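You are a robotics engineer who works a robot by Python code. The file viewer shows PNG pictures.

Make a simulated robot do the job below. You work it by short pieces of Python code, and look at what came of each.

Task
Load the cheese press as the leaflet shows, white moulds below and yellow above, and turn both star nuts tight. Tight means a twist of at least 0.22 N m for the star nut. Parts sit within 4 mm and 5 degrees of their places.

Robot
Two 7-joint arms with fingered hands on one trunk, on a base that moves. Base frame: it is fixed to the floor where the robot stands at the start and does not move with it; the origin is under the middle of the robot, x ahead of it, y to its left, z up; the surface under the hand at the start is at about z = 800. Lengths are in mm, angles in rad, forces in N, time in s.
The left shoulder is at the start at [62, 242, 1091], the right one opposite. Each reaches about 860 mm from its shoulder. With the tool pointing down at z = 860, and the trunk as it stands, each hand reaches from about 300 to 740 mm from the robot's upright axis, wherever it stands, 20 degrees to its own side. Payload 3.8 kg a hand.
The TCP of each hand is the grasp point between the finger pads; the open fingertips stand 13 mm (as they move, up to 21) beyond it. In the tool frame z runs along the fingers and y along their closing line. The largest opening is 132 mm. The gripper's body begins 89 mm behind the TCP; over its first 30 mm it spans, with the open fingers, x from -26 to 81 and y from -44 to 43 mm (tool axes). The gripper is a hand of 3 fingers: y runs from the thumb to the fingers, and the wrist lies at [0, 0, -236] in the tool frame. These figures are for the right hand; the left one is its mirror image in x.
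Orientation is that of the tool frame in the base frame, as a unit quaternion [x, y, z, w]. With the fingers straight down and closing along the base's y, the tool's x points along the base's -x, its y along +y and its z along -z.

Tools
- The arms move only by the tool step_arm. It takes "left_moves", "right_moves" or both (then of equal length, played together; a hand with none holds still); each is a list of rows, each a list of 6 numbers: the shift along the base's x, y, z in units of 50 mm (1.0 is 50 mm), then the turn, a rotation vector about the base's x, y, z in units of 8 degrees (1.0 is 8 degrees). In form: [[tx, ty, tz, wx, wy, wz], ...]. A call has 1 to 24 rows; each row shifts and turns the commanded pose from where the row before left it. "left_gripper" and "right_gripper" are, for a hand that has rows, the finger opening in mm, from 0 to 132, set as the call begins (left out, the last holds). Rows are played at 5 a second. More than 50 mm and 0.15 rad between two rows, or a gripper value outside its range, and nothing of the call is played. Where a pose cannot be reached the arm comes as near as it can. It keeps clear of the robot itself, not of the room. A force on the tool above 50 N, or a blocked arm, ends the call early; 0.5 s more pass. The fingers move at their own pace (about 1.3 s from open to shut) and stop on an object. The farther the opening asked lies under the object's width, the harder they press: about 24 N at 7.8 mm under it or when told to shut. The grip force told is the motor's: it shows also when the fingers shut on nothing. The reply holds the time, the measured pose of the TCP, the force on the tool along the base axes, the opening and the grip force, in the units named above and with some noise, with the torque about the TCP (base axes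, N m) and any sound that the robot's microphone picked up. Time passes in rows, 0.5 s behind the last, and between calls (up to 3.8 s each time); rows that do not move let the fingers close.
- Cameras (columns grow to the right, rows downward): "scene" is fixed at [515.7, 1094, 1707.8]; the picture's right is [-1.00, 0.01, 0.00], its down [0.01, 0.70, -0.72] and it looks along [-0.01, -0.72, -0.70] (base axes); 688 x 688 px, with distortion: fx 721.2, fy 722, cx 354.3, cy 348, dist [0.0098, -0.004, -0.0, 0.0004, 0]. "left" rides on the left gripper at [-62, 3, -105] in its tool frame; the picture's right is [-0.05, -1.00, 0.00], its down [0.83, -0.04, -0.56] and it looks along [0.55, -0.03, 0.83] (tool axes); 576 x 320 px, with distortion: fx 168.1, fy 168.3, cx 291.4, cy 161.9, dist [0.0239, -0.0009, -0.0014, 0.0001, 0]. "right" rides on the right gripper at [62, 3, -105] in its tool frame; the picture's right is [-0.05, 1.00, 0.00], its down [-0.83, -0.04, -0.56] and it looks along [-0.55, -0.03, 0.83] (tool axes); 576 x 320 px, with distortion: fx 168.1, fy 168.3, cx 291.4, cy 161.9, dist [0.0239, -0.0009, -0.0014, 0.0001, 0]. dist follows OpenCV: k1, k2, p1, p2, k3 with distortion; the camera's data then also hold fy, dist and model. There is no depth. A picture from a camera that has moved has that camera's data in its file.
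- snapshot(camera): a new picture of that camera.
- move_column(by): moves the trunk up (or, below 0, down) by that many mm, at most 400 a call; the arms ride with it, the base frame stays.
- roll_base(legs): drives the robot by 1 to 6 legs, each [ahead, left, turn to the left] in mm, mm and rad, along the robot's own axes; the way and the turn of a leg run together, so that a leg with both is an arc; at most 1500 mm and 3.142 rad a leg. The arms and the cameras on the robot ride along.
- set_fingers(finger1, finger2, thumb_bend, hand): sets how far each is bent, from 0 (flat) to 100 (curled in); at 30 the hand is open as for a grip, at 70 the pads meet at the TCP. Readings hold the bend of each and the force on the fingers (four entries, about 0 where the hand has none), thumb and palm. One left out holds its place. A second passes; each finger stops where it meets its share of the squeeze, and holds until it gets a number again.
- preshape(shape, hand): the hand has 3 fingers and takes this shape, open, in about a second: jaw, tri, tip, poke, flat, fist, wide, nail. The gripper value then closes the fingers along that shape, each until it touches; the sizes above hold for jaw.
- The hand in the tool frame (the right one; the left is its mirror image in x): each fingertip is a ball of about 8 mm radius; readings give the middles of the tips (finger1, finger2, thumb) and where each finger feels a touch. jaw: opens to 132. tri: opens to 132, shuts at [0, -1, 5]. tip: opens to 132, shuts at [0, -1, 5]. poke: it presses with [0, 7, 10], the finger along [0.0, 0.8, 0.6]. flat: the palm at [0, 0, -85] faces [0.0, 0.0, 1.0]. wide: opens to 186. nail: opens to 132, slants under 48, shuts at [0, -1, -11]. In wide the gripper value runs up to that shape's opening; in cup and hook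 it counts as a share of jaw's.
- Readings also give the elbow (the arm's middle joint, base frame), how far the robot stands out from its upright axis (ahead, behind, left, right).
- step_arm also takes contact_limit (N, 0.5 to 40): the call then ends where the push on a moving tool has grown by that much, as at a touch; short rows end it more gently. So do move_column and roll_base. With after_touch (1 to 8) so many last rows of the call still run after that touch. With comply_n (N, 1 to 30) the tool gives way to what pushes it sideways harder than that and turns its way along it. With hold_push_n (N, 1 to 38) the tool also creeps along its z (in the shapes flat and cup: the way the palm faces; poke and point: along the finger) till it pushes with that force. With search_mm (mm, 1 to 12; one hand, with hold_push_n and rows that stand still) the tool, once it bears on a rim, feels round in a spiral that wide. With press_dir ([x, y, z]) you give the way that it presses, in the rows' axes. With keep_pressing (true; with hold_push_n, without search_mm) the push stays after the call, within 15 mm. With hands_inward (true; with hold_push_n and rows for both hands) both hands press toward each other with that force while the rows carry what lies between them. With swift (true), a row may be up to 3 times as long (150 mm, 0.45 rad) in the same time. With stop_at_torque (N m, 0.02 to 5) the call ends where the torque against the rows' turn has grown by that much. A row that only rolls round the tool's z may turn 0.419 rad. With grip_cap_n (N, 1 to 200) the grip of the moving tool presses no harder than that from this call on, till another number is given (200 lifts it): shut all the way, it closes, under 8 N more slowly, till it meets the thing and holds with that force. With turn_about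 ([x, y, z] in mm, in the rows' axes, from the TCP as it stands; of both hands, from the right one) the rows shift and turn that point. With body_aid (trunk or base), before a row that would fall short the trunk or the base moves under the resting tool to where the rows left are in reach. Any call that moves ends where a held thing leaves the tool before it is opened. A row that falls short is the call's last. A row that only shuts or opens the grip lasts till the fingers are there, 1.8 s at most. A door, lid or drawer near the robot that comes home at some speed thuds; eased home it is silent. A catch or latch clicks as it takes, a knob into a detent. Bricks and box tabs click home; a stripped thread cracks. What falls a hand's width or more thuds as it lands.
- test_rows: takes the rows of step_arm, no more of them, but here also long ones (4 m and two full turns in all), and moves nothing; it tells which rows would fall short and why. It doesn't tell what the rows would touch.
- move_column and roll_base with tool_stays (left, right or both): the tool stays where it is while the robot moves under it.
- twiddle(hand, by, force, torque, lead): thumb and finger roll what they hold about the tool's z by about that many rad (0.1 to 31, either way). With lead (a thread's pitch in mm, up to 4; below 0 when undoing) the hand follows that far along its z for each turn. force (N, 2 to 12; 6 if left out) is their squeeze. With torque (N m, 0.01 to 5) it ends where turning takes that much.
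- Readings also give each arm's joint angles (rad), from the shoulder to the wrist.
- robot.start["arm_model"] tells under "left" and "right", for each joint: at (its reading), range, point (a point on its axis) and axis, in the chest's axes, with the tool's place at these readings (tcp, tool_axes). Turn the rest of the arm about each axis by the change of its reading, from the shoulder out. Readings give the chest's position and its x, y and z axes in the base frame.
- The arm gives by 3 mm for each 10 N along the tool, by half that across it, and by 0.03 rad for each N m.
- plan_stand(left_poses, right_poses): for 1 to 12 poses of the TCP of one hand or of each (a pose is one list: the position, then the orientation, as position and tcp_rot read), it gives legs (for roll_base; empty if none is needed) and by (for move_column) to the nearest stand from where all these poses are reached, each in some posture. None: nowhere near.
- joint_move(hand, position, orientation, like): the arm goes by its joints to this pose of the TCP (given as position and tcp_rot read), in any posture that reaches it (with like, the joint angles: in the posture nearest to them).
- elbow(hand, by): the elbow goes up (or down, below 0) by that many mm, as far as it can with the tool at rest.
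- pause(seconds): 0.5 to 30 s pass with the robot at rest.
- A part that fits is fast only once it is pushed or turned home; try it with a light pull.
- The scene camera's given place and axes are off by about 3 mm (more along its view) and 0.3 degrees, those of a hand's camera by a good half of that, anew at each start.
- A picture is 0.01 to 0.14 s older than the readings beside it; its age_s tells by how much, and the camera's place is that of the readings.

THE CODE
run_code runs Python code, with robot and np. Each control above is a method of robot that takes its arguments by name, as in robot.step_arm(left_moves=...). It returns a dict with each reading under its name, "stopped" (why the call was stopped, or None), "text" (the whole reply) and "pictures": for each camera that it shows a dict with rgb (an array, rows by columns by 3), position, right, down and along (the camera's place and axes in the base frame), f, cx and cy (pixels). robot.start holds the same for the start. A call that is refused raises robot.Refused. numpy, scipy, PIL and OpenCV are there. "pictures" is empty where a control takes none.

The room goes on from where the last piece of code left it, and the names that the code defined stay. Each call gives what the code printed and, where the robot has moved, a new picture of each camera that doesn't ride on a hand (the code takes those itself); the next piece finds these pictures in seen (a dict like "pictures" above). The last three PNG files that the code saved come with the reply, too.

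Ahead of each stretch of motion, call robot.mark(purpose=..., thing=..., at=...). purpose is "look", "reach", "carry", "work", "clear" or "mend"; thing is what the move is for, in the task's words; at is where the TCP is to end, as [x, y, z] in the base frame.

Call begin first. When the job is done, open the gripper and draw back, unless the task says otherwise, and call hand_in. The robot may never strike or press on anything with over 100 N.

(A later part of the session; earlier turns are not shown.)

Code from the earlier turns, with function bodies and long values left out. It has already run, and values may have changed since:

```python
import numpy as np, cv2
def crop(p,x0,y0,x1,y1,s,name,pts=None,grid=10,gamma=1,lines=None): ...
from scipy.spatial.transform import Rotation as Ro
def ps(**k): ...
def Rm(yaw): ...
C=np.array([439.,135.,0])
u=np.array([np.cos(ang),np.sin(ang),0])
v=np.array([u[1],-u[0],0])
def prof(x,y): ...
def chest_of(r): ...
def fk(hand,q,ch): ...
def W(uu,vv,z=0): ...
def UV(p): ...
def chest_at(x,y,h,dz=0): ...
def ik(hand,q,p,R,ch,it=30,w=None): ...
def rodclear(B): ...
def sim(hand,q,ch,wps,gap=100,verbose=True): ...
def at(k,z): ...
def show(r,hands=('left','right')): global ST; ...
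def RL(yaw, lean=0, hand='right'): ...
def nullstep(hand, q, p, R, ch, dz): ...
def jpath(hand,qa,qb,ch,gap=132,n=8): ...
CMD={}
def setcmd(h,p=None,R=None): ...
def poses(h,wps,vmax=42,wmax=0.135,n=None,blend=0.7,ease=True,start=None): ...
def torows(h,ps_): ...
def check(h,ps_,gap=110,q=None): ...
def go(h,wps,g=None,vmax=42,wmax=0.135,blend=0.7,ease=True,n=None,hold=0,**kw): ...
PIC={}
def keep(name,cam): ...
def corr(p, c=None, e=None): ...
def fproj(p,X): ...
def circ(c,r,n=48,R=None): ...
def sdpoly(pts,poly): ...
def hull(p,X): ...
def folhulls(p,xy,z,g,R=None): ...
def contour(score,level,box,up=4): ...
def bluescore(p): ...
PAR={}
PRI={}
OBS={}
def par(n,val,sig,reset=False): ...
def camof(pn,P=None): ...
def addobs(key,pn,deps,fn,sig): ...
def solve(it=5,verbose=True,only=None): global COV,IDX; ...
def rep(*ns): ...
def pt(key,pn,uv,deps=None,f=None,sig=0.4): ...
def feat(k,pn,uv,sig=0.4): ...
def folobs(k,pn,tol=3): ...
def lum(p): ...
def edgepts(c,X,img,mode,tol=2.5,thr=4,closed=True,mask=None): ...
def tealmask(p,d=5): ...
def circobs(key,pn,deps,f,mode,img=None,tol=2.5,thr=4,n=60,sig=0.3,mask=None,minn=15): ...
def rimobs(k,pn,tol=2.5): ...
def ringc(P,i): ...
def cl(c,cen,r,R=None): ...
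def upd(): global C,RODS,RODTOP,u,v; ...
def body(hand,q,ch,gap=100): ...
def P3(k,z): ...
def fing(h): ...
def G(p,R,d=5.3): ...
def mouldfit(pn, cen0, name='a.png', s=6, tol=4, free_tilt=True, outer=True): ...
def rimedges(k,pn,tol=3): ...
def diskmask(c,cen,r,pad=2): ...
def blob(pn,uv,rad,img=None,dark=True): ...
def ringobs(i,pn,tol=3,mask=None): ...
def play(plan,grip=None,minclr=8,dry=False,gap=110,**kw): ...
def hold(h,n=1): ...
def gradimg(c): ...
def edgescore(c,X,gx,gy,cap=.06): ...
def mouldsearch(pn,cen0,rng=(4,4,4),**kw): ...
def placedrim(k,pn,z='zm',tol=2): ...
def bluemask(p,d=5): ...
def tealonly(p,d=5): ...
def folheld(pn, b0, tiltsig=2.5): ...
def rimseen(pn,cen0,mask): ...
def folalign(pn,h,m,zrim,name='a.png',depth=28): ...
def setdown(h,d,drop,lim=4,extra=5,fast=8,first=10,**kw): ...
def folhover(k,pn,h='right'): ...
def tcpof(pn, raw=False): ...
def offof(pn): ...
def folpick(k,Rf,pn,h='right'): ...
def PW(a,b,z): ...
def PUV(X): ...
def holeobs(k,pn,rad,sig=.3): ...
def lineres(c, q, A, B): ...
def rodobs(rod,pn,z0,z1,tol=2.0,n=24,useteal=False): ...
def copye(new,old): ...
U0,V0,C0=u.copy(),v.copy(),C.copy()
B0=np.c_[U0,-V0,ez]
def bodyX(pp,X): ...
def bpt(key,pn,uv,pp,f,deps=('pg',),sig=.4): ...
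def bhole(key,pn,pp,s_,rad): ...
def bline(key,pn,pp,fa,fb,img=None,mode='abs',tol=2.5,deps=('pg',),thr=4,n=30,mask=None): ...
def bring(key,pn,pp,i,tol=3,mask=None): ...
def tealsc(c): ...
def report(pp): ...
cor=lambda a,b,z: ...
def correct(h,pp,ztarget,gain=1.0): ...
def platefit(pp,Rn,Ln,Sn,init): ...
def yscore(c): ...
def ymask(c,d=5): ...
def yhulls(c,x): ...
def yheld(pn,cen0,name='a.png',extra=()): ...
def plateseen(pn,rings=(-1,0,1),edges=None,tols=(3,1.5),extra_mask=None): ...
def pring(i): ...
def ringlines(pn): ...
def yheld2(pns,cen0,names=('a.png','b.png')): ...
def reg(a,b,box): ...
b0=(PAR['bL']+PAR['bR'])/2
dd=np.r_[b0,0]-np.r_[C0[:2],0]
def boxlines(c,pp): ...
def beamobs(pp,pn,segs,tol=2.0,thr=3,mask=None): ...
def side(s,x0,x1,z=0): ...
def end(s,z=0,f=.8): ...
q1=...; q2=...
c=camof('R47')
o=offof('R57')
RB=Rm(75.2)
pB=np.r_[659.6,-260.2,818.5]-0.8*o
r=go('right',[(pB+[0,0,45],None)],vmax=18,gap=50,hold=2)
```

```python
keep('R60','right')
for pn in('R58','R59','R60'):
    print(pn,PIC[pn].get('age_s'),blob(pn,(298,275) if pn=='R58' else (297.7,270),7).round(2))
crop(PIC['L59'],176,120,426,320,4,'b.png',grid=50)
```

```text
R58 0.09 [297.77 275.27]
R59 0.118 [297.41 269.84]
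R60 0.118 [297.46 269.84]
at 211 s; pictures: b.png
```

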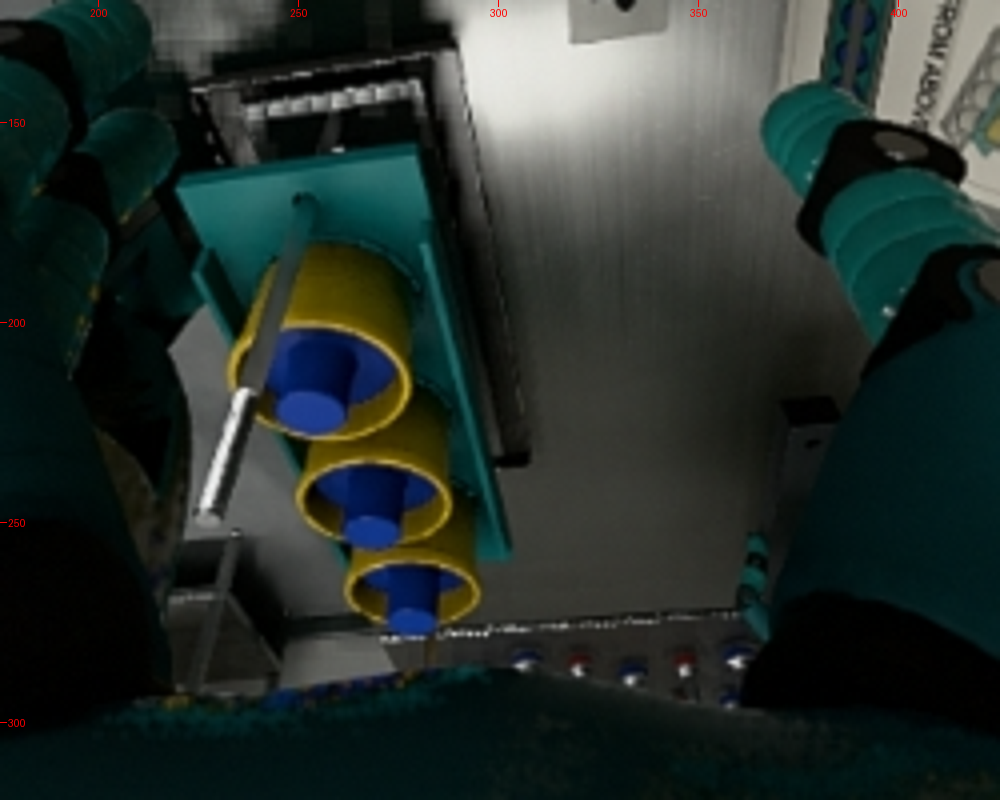

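```python
RB2=Ro.from_rotvec(-np.radians(1.6)*v)*Rm(75.3)
go('right',[(W(-300,290,980),RB2),(W(-150,170,1125),RB2),(W(-20,60,1142),RB2),(W(2,0,1138),RB2)],g=14,grip_cap_n=24,gap=50,vmax=32,hold=1); fing('right')
keep('R61','right'); keep('L61','left'); keep('S61','scene'); print(blob('R61',(297.7,270),7).round(2))
crop(PIC['R61'],200,100,400,300,4,'a.png',gamma=.7); crop(PIC['L61'],176,150,376,320,5,'b.png',gamma=.7); crop(PIC['S61'],340,90,480,260,6,'c.png')
```

```text
check right: rows 21 err 0.0 clr (112, 'finger-R') margin 0.41 q [2.51, 0.98, -1.7, 2.11, 2.32, -1.33, 1.58] elbow [ 349. -131. 1434.]
t 215.4 stopped: None | base [157.9, 232.7, -0.109] chest [145.0, 234.2, 1179.0]
  right [440.5, 144.0, 1137.0] uv [5.5 1.1] yaw 75.5 z [-0.009 -0.025 -1.   ] F [-0.1, 0.8, -5.1] M [-0.02, 0.02, 0.03] gap 33.3 grip 24.3
    q [2.496, 0.972, -1.712, 2.103, 2.314, -1.311, 1.576] elbow [347.3, -129.6, 1435.3] clr (154, 'finger-L')
  extra: ['right_touch: [[12.2, 21.9, 6.1], [-12.0, 21.1, 5.2], [0.8, -19.1, 4.5]]', "right joints allow a turn about the tool's z of: [1.745, -4.887]"]
    off cmd [ 2.   3.1 -1. ] [0.14 0.11 0.16]
   tips [[12.5, 25.9, 5.7], [-12.1, 25.8, 5.5], [0.2, -25.2, 3.4]] forces [11.1, 11.2, 0.0, 0.0, 22.2, 0.0] bend [59.0, 59.0, 60.0]
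[297.79 269.67]
at 215 s; pictures: scene, a.png, b.png, c.png
```

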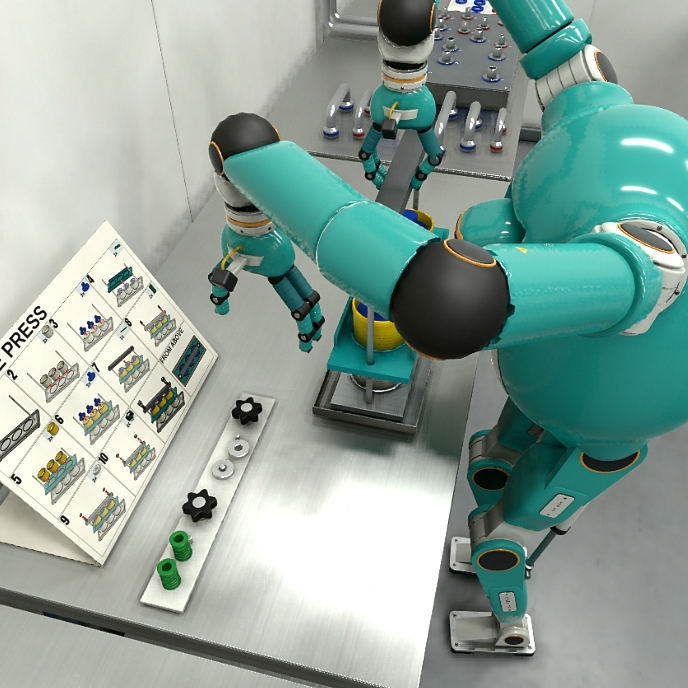

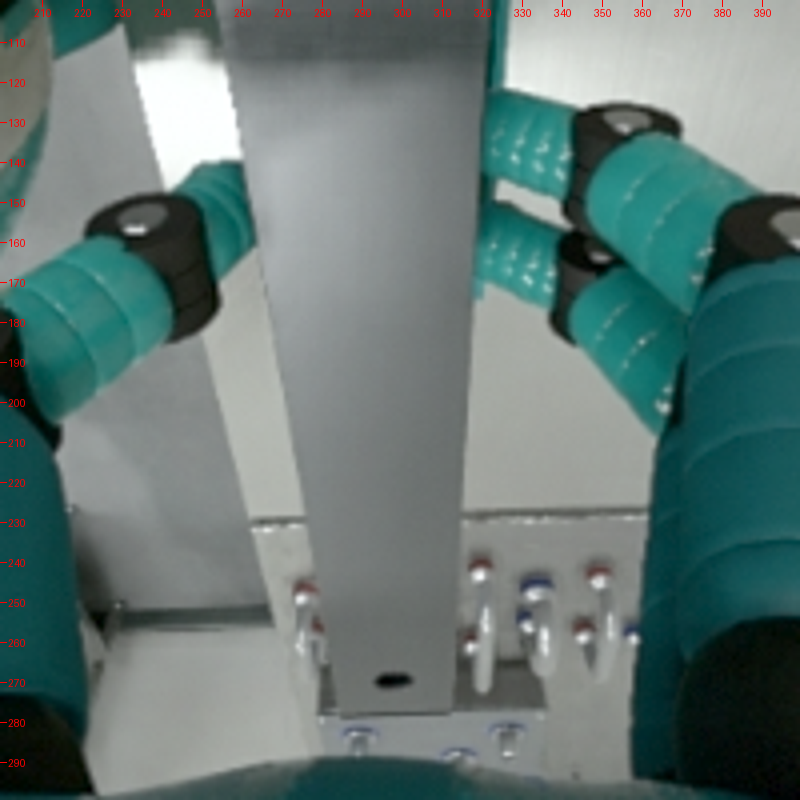

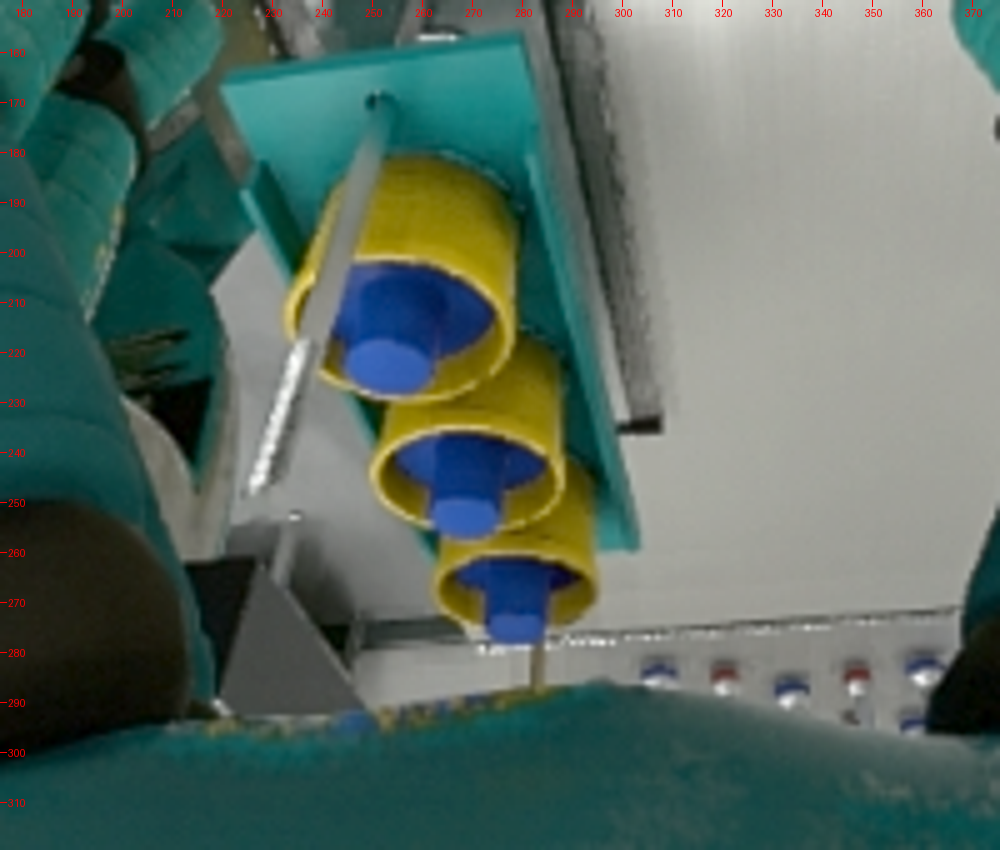

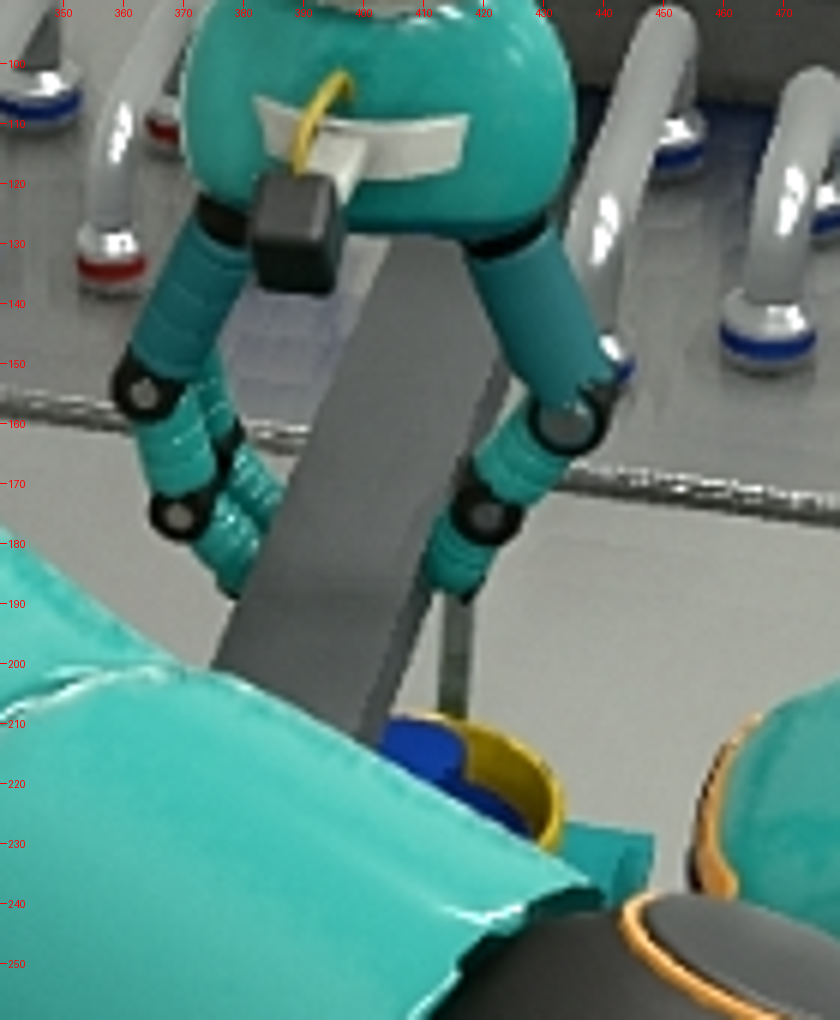

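```python
par('bp1',[3,1,1142,0,0,0],[5,5,5,20,20,20],reset=True)
for tol in(3,1.5):
    q1=beamobs('bp1','R61',[side(1,-195,-25),side(-1,-195,-25),end(-1)],tol)
    bhole('bhR','R61','bp1',-1,7); solve(3,verbose=False)
rep('bp1')
c=camof('R61'); crop(c,220,0,360,300,4,'a.png',lines=boxlines(c,'bp1'),gamma=.7,pts=q1)
c=camof('L61'); crop(c,195,230,275,305,12,'b.png',lines=boxlines(c,'bp1')+[cl(c,P3('rodL',1087),5)],gamma=.6)
c=camof('S61'); crop(c,360,110,450,230,8,'c.png',lines=boxlines(c,'bp1'))
```

```text
bhR R61 [297.79 269.68]
bhR R61 [297.79 269.69]
bp1 [   7.8    1.7 1139.     3.4    9.6   -2.6] +- [ 2.3  0.8  1.3 12.8  6.1  2.3]
at 215 s; pictures: a.png, b.png, c.png
```

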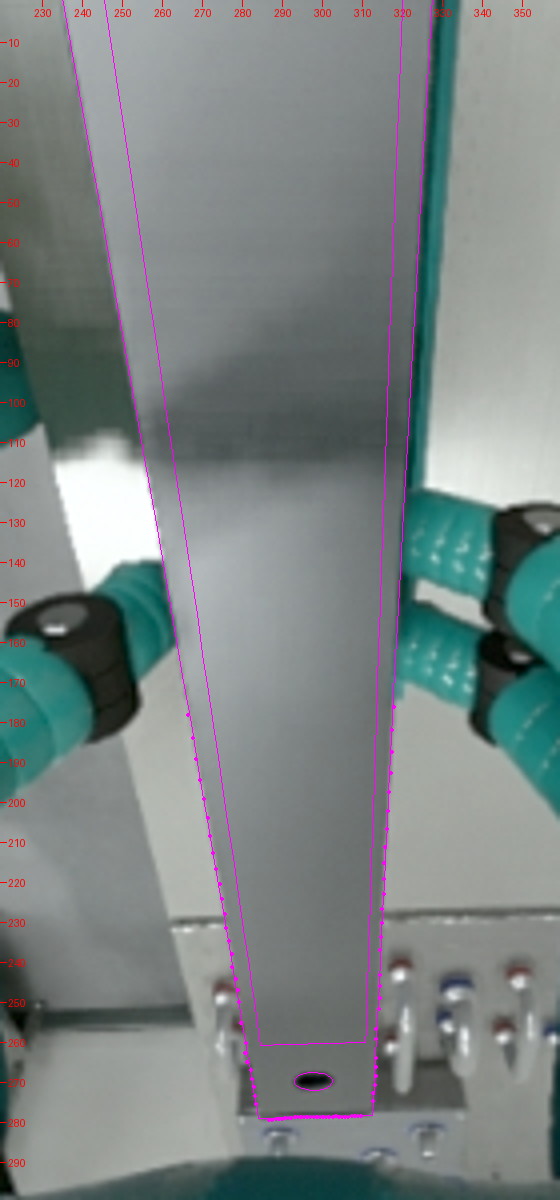

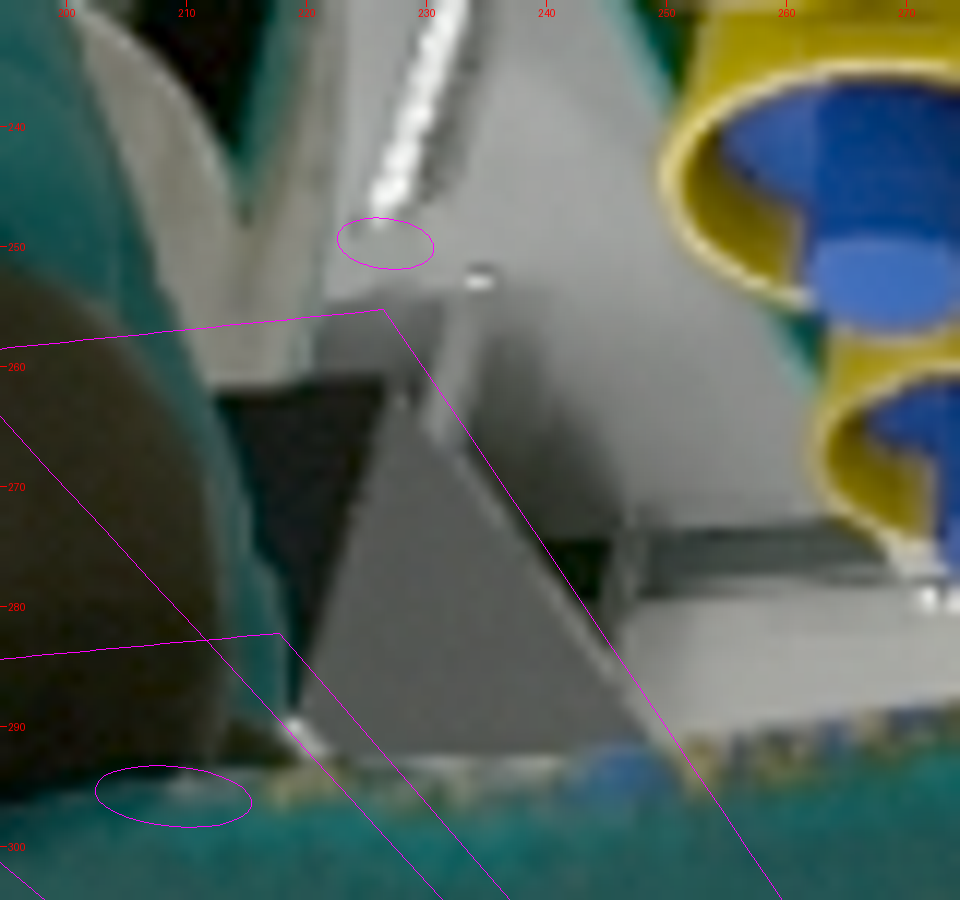

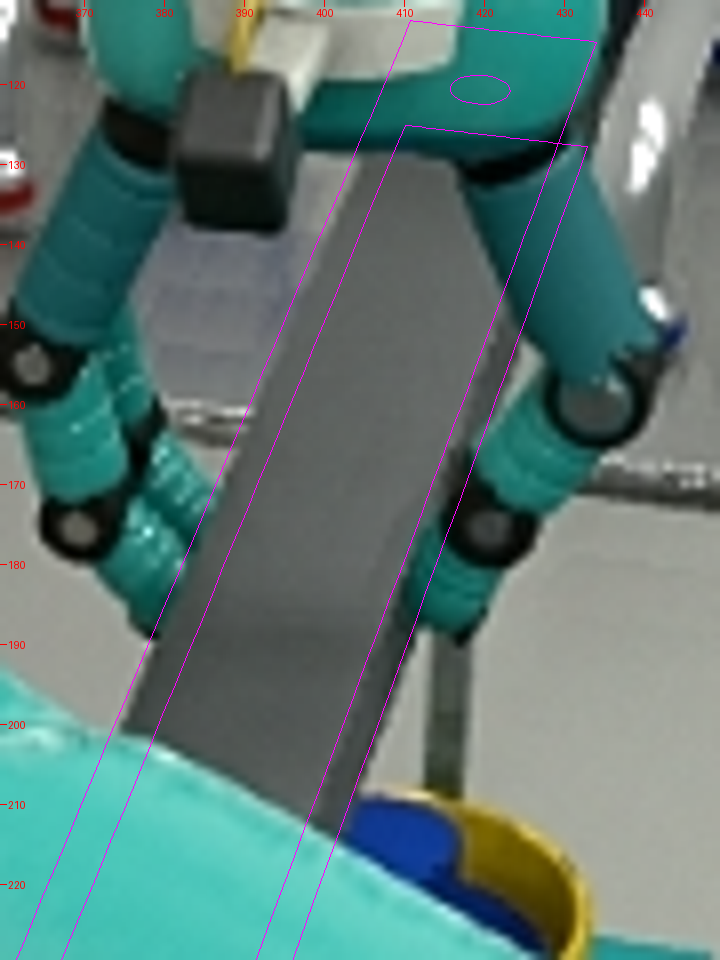

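```python
bpt('bmc1','L61',(227.4,260.7),'bp1',lambda P:[P['bg'][0],P['bg'][1],-P['bg'][2]],('bg',),.4)
bpt('bmc2','L61',(219.0,289.3),'bp1',lambda P:[P['bg'][0],P['bg'][1],0],('bg',),.8)
rodobs('rodL','L61',930,1035); rodobs('rodR','S61',945,1000)
solve(3,verbose=False)
for tol in(2,1.2):
    q1=beamobs('bp1','R61',[side(1,-195,60),side(-1,-195,60),end(-1)],tol)
    q2=beamobs('bp1','L61',[side(1,90,180,1),('eb',lambda P:[P['bg'][0],18,-P['bg'][2]],lambda P:[P['bg'][0],4,-P['bg'][2]]),('ev',lambda P:[P['bg'][0],P['bg'][1],-3],lambda P:[P['bg'][0],P['bg'][1],-21])],tol)
    q3=beamobs('bp1','S61',[side(1,-150,30),side(-1,-10,45,1),side(-1,0,55,0)],tol)
    solve(3,verbose=False)
report('bp1'); rep('bg','e_L61','e_R61','rodL','rodR')
c=camof('L61'); crop(c,195,230,275,305,12,'b.png',lines=boxlines(c,'bp1')+[cl(c,P3('rodL',1087),5)],gamma=.6,pts=q2)
c=camof('S61'); crop(c,360,110,450,230,8,'c.png',lines=boxlines(c,'bp1'),pts=q3)
```

```text
rodL L61 23 off -0.2 sd 0.86
rodR S61 19 off 0.1 sd 0.53
rodL hole off u,v 2.7 1.43 top z 1138.5
rodR hole off u,v 1.53 0.21 top z 1138.9
bp1 [ 2.1000e+00  8.0000e-01  1.1387e+03  5.4000e+00  1.2000e+00 -3.9000e+00] +- [0.8 0.3 0.8 7.7 2.3 1.4]
bg [206.4  19.8  23.7] +- [0.3 0.1 0.4]
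e_L61 [-0.4 -0.5  0.2  0.4 -0.   0.4] +- [0.5 0.6 0.7 1.4 1.3 1.4]
e_R61 [-0.8  0.4  0.   0.2 -0.6  0.2] +- [0.3 0.6 0.6 1.4 1.4 1.3]
rodL [483.1 312.6] +- [0.2 0.3]
rodR [393.  -34.7] +- [0.2 0.3]
at 215 s; pictures: b.png, c.png
```

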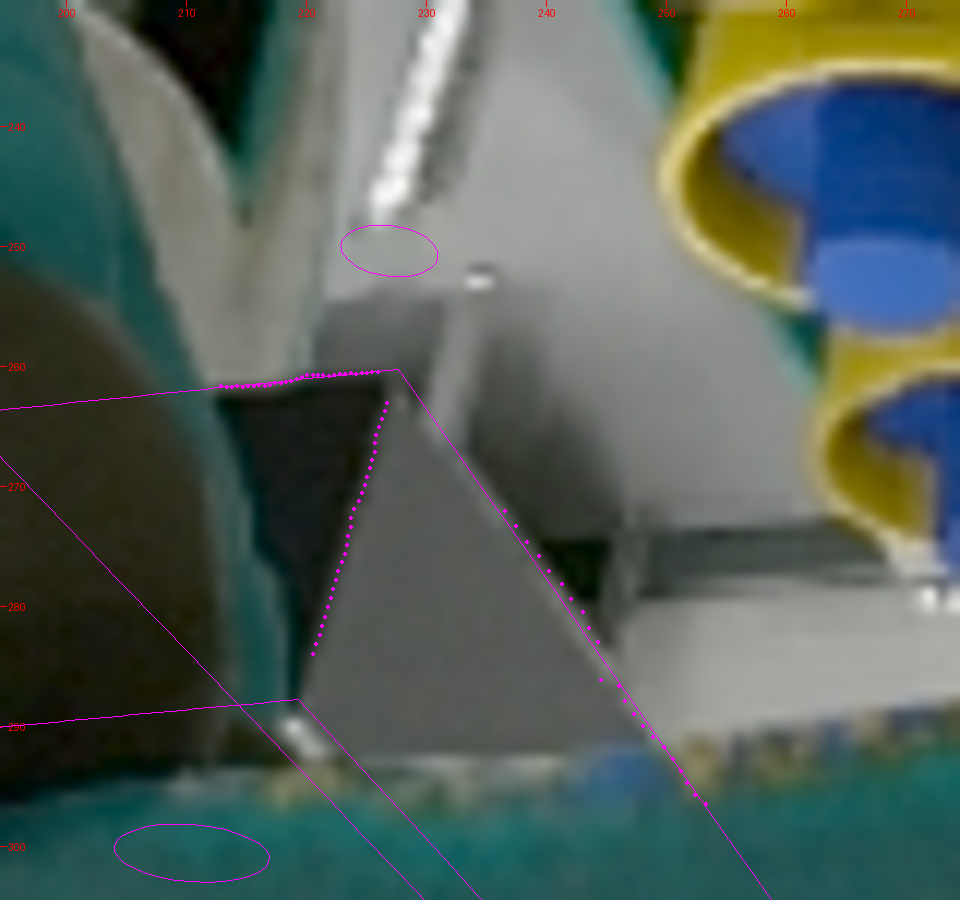

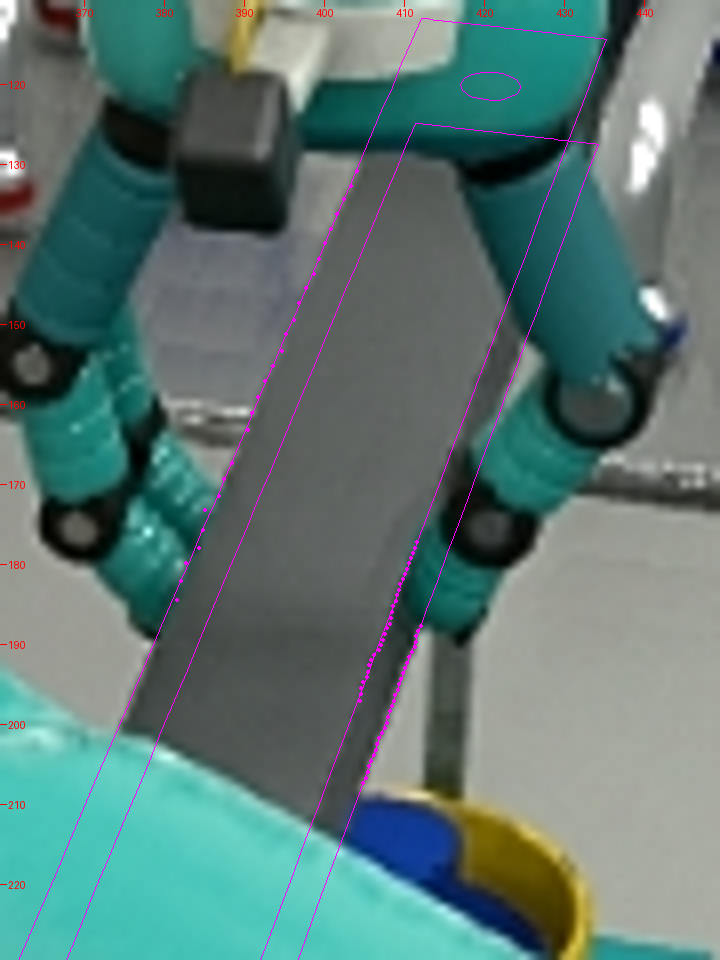

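```python
p_,R_=correct('right','bp1',1116,gain=.8)
go('right',[(p_,R_)],vmax=10,gap=50,hold=1)
keep('R62','right'); keep('L62','left'); keep('S62','scene')
def beamfit(pp,n,init,first=True):
    par(pp,init,[3,3,3,10,10,10],reset=True); R_,L_,S_='R%d'%n,'L%d'%n,'S%d'%n
    rodobs('rodL',L_,930,1035); rodobs('rodR',S_,945,1000); bhole('bhR',R_,pp,-1,7)
    for tol in(3,2,1.2):
        q1=beamobs(pp,R_,[side(1,-195,60),side(-1,-195,60),end(-1)],tol)
        q2=beamobs(pp,L_,[side(1,90,190,1),side(1,150,200,0),('eb',lambda P:[P['bg'][0],18,-P['bg'][2]],lambda P:[P['bg'][0],-5,-P['bg'][2]]),('et',lambda P:[P['bg'][0],18,0],lambda P:[P['bg'][0],8,0]),('ev',lambda P:[P['bg'][0],P['bg'][1],-3],lambda P:[P['bg'][0],P['bg'][1],-21])],tol)
        q3=beamobs(pp,S_,[side(1,-150,10),side(-1,-10,25,1),side(-1,0,35,0)],tol)
        solve(3,verbose=False)
    report(pp); rep('bg','e_'+L_,'e_'+R_)
    c=camof(R_); crop(c,220,0,360,300,3,'a.png',lines=boxlines(c,pp),gamma=.7,pts=q1)
    c=camof(L_); crop(c,195,215,275,300,12,'b.png',lines=boxlines(c,pp)+[cl(c,P3('rodL',1087),5)],gamma=.6,pts=q2)
    c=camof(S_); crop(c,360,110,450,230,8,'c.png',lines=boxlines(c,pp),pts=q3)
beamfit('bp2',62,[0,0,1116,2,0,-1])
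```

```text
check right: rows 5 err 0.0 clr (147, 'cam-L') margin 0.36 q [2.47, 0.97, -1.74, 2.15, 2.27, -1.26, 1.6] elbow [ 353. -129. 1433.]
t 216.5 stopped: None | base [157.9, 232.7, -0.109] chest [144.7, 234.3, 1179.0]
  right [438.5, 140.2, 1114.5] uv [1.3 0.2] yaw 75.5 z [-0.009 -0.025 -1.   ] F [-0.4, -0.1, -6.4] M [0.03, 0.02, 0.01] gap 33.3 grip 23.6
    q [2.463, 0.967, -1.731, 2.145, 2.265, -1.264, 1.6] elbow [354.3, -130.0, 1427.6] clr (146, 'cam-L')
  extra: ['right_touch: [[11.7, 21.5, 6.5], [-11.6, 21.6, 4.7], [-0.2, -18.4, 3.6]]', "right joints allow a turn about the tool's z of: [1.745, -4.887]"]
    off cmd [ 1.1  0.7 -0.8] [0.15 0.36 0.06]
rodL L62 24 off -0.25 sd 0.8
rodR S62 17 off 0.1 sd 0.69
bhR R62 [297.87 269.64]
rodL hole off u,v 1.58 1.52 top z 1118.1
rodR hole off u,v 0.41 0.63 top z 1117.3
bp2 [ 1.0000e+00  1.0000e+00  1.1177e+03  3.6000e+00 -2.3000e+00 -3.0000e+00] +- [0.8 0.3 0.8 5.6 2.1 1.4]
bg [206.1  19.8  23.8] +- [0.3 0.1 0.2]
e_L62 [-0.4 -0.2  0.   0.7 -0.  -0.2] +- [0.5 0.6 0.7 1.4 1.3 1.4]
e_R62 [ 1.2  0.3 -0.2 -0.8  0.5  0.3] +- [0.3 0.6 0.6 1.4 1.4 1.3]
at 217 s; pictures: scene, a.png, b.png, c.png
```

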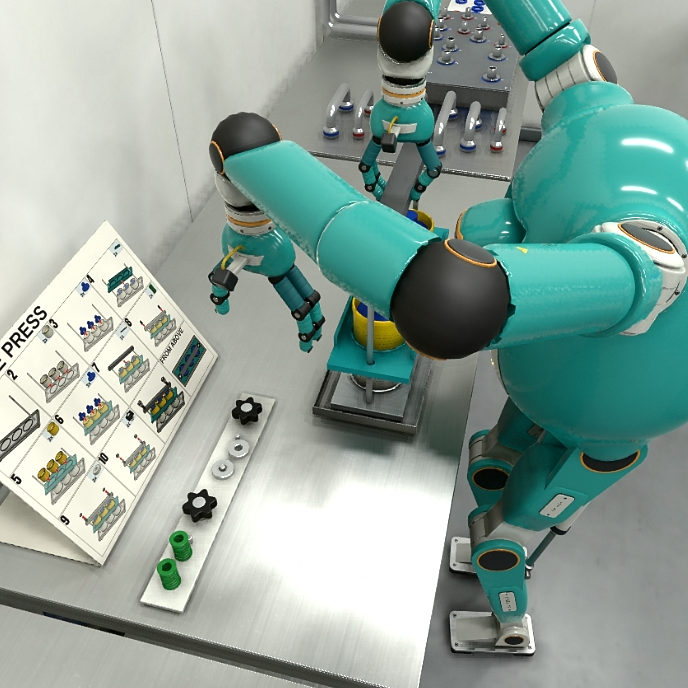

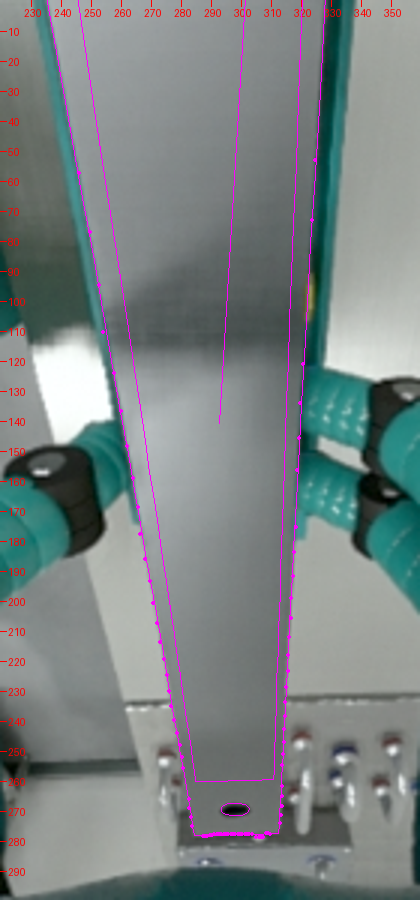

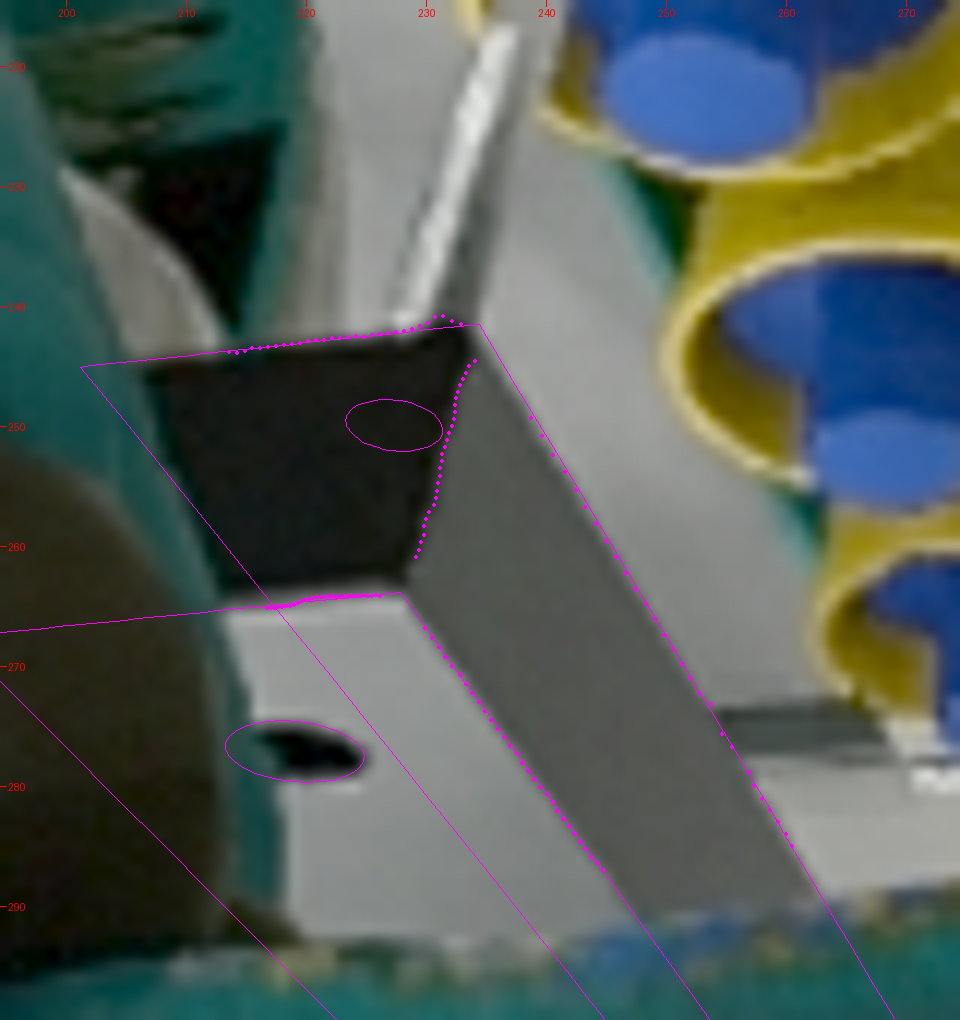

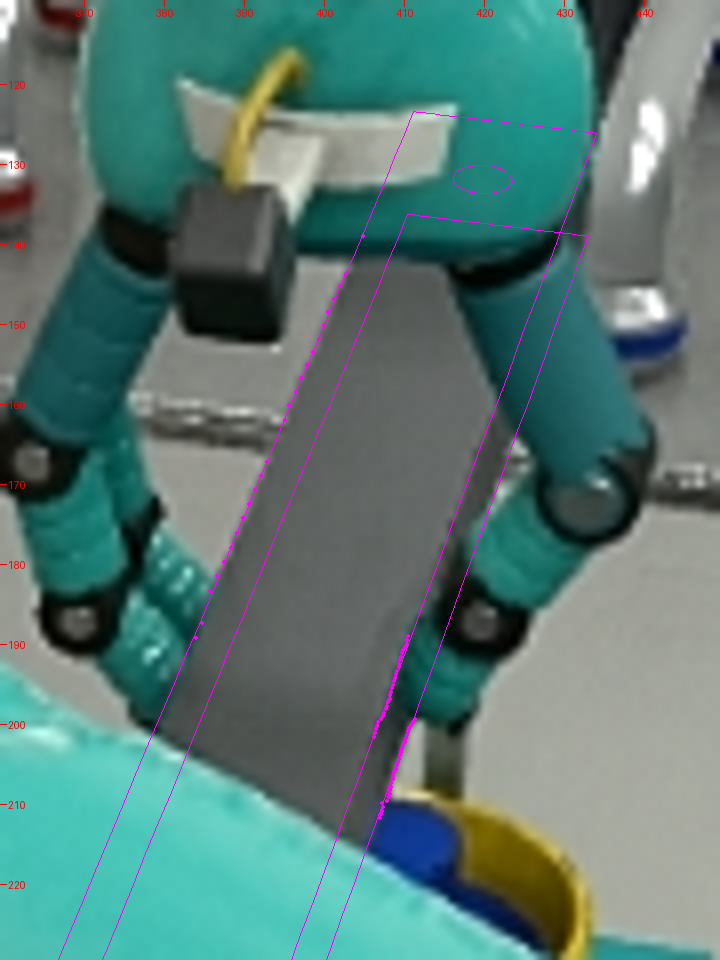

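```python
p_,R_=correct('right','bp2',1114.5,gain=1.0)
r=go('right',[(p_,R_),(p_-[0,0,30],R_)],vmax=4,blend=.3,gap=50,contact_limit=2.5)
keep('R63','right'); keep('L63','left')
crop(PIC['R63'],240,200,360,300,7,'a.png',gamma=.7); crop(PIC['L63'],195,200,285,290,10,'b.png',gamma=.7)
```

```text
check right: rows 10 err 0.0 clr (124, 'cam-L') margin 0.31 q [2.43, 0.94, -1.77, 2.21, 2.19, -1.18, 1.65] elbow [ 365. -125. 1423.]
t 218.9 stopped: None | base [157.9, 232.7, -0.109] chest [146.9, 234.6, 1175.3]
  right [436.6, 139.5, 1082.7] uv [ 0.2 -1.5] yaw 75.9 z [ 0.002 -0.029 -1.   ] F [0.1, 1.3, -7.0] M [0.03, 0.01, 0.02] gap 33.3 grip 24.1
    q [2.464, 0.944, -1.78, 2.206, 2.201, -1.182, 1.644] elbow [364.7, -123.7, 1425.1] clr (122, 'cam-L')
  extra: ['right_touch: [[12.2, 21.3, 6.6], [-12.1, 21.2, 4.4], [-0.6, -18.2, 3.8]]', "right joints allow a turn about the tool's z of: [1.92, -4.887]"]
    off cmd [0.4 0.7 0.7] [ 0.09 -0.09  0.33]
at 219 s; pictures: scene, a.png, b.png
```

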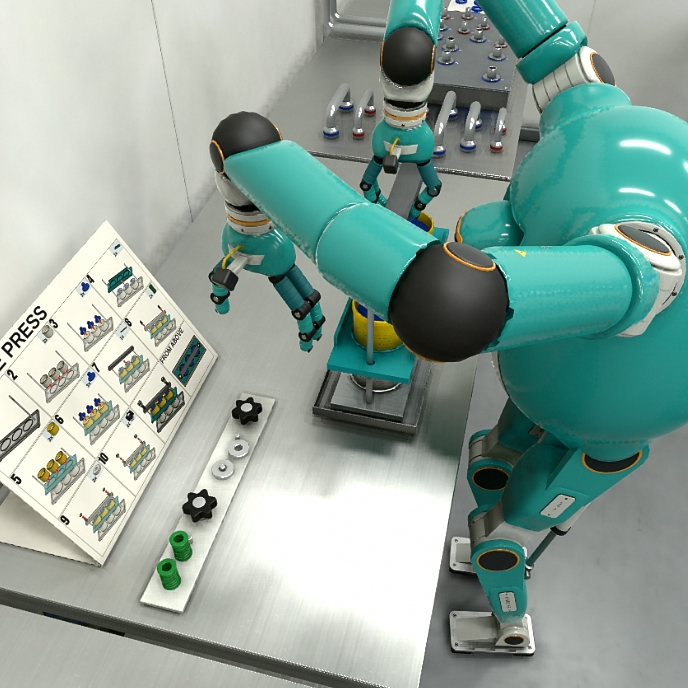

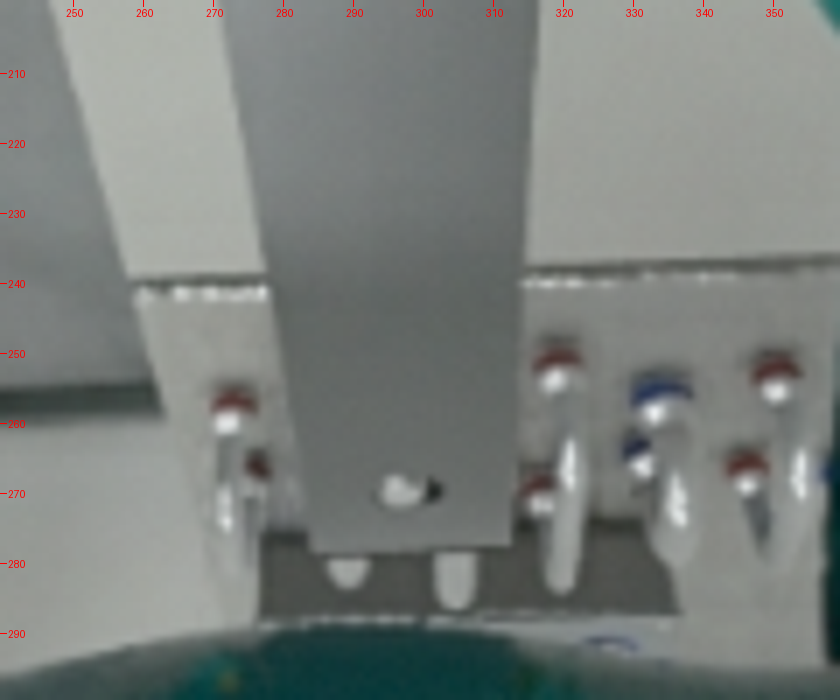

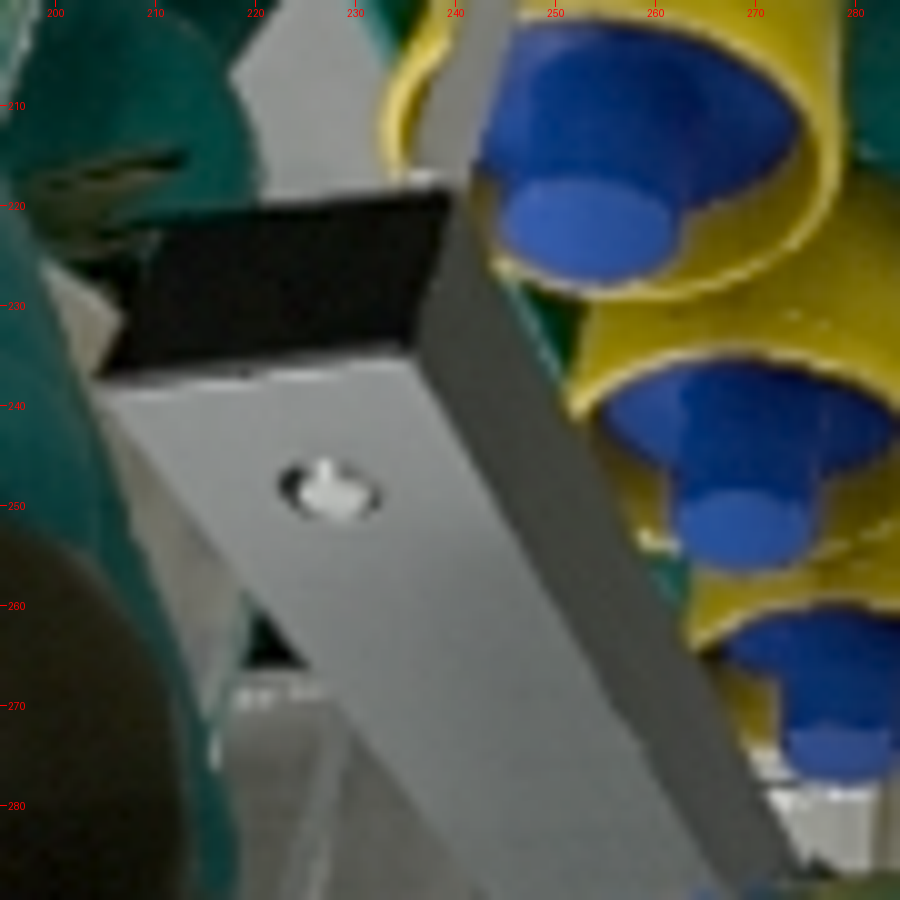

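```python
p_=CMD['right'][0]; R_=Ro.from_rotvec([0,0,np.radians(-.2)])*CMD['right'][1]
r=go('right',[(p_-[0,0,8],R_),(p_-[0,0,72],R_)],vmax=8,blend=.3,gap=50,contact_limit=5)
keep('R64','right'); keep('L64','left')
crop(PIC['R64'],0,0,576,320,2,'a.png',gamma=.7,grid=50); crop(PIC['L64'],195,150,325,300,7,'b.png',gamma=.7)
```

```text
check right: rows 11 err 0.0 clr (88, 'cam-L') margin 0.24 q [2.37, 0.86, -1.88, 2.28, 2.01, -1.01, 1.77] elbow [ 395. -107. 1400.]
t 220.6 stopped: stopped in row 5 (right hand): the force on the tool changed by as much as was asked; the commanded pose now lies on the row's line, as far along as the tool got | base [157.9, 232.8, -0.109] chest [147.1, 235.1, 1175.2]
  right [436.3, 138.0, 1061.7] uv [-1.4 -1.4] yaw 75.9 z [ 0.002 -0.029 -1.   ] F [1.3, 3.0, -4.6] M [0.04, -0.02, 0.01] gap 33.3 grip 24.1
    q [2.431, 0.925, -1.799, 2.232, 2.149, -1.138, 1.679] elbow [374.8, -121.3, 1420.5] clr (109, 'cam-L')
  extra: ['right_touch: [[12.4, 20.9, 6.7], [-11.3, 20.4, 5.1], [-0.1, -19.1, 4.0]]', "right joints allow a turn about the tool's z of: [1.92, -4.887]", "stopped in row 5 (right hand): the force on the tool changed by as much as was asked; the commanded pose now lies on the row's line, as far along as the tool got"]
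    off cmd [ 0.1 -0.8  0. ] [ 0.09 -0.09  0.53]
at 221 s; pictures: scene, a.png, b.png
```

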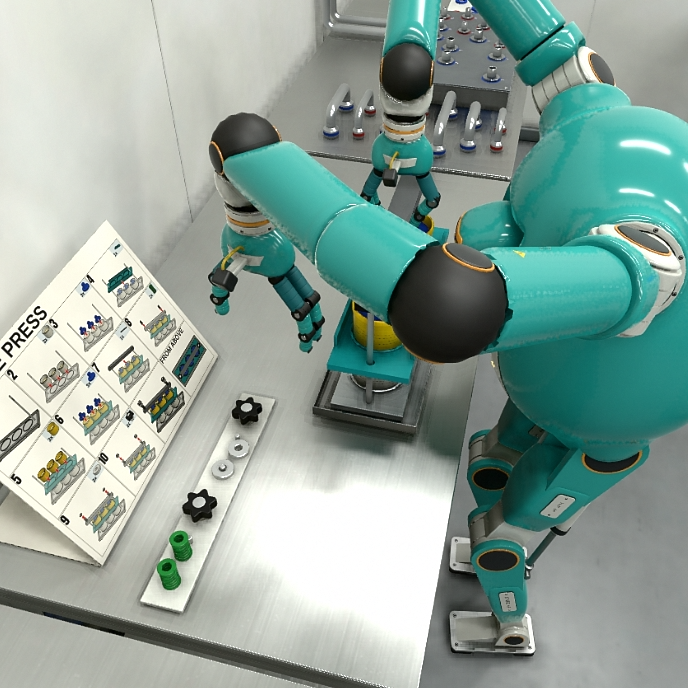

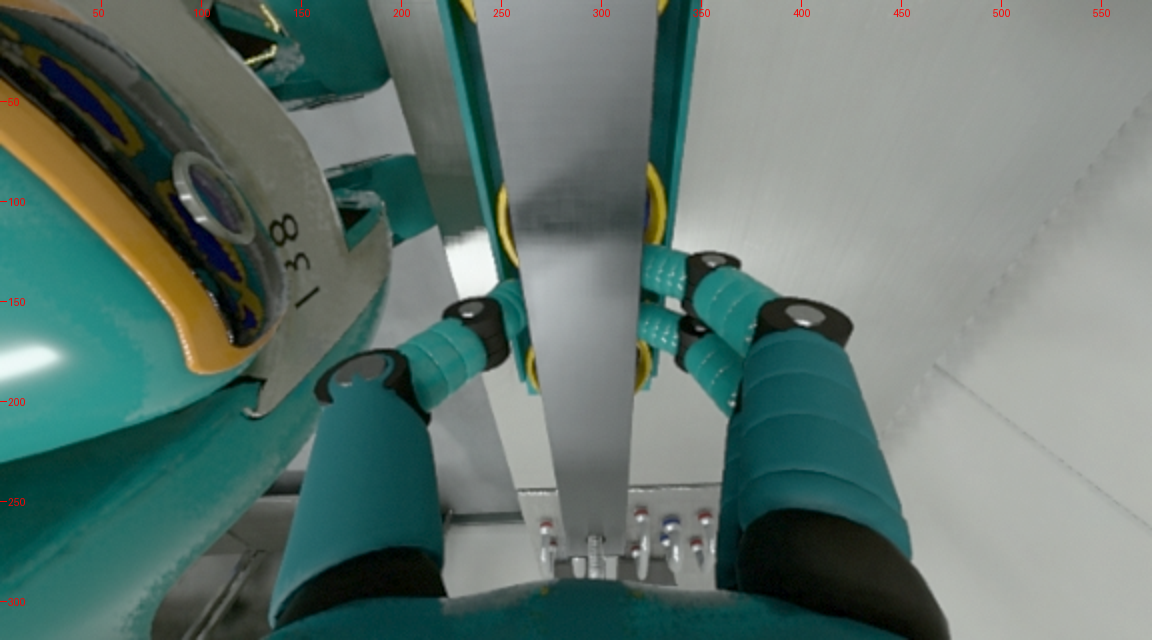

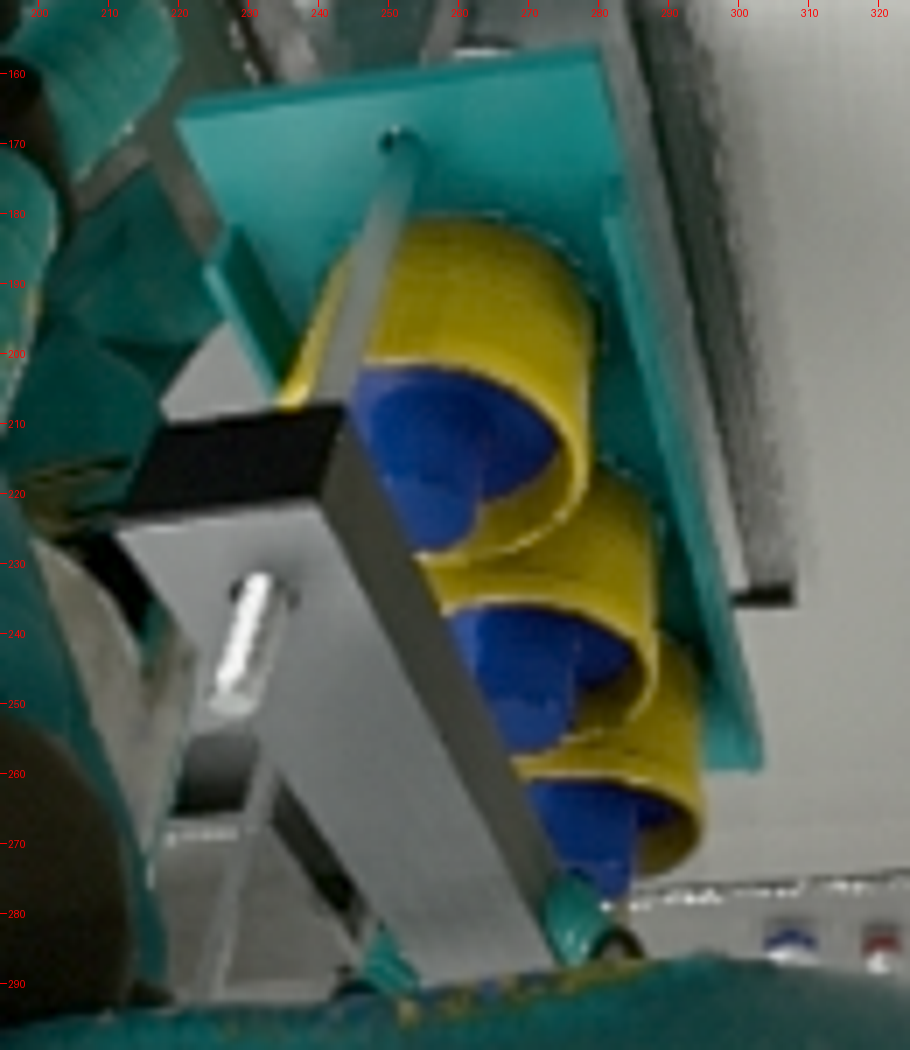

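```python
p_=CMD['right'][0]+1.7*u+0.6*v; R_=Ro.from_rotvec([0,0,np.radians(-.1)])*CMD['right'][1]
r=go('right',[(p_-[0,0,4],R_),(p_-[0,0,50],R_)],vmax=7,blend=.3,gap=50,contact_limit=6)
keep('R65','right'); keep('L65','left')
crop(PIC['L65'],195,150,325,300,7,'b.png',gamma=.7)
```

```text
check right: rows 9 err 0.0 clr (87, 'cam-L') margin 0.24 q [2.37, 0.86, -1.87, 2.27, 2.01, -1.02, 1.77] elbow [ 395. -107. 1399.]
t 221.5 stopped: stopped in row 2 (right hand): the force on the tool changed by as much as was asked; the commanded pose now lies on the row's line, as far along as the tool got | base [157.9, 232.7, -0.109] chest [147.1, 234.7, 1175.2]
  right [436.5, 138.0, 1061.7] uv [-1.3 -1.2] yaw 75.6 z [ 0.    -0.033 -0.999] F [0.3, 1.0, -4.9] M [0.01, 0.0, -0.01] gap 33.5 grip 24.3
    q [2.429, 0.925, -1.796, 2.232, 2.147, -1.14, 1.686] elbow [374.8, -121.3, 1420.5] clr (109, 'cam-L')
  extra: ['right_touch: [[12.3, 21.9, 6.1], [-11.7, 21.2, 5.2], [-0.4, -18.8, 4.2]]', "right joints allow a turn about the tool's z of: [1.92, -4.887]", "stopped in row 2 (right hand): the force on the tool changed by as much as was asked; the commanded pose now lies on the row's line, as far along as the tool got"]
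    off cmd [ 0.3 -0.8  0. ] [-0.14  0.02  0.21]
at 222 s; pictures: scene, b.png
```

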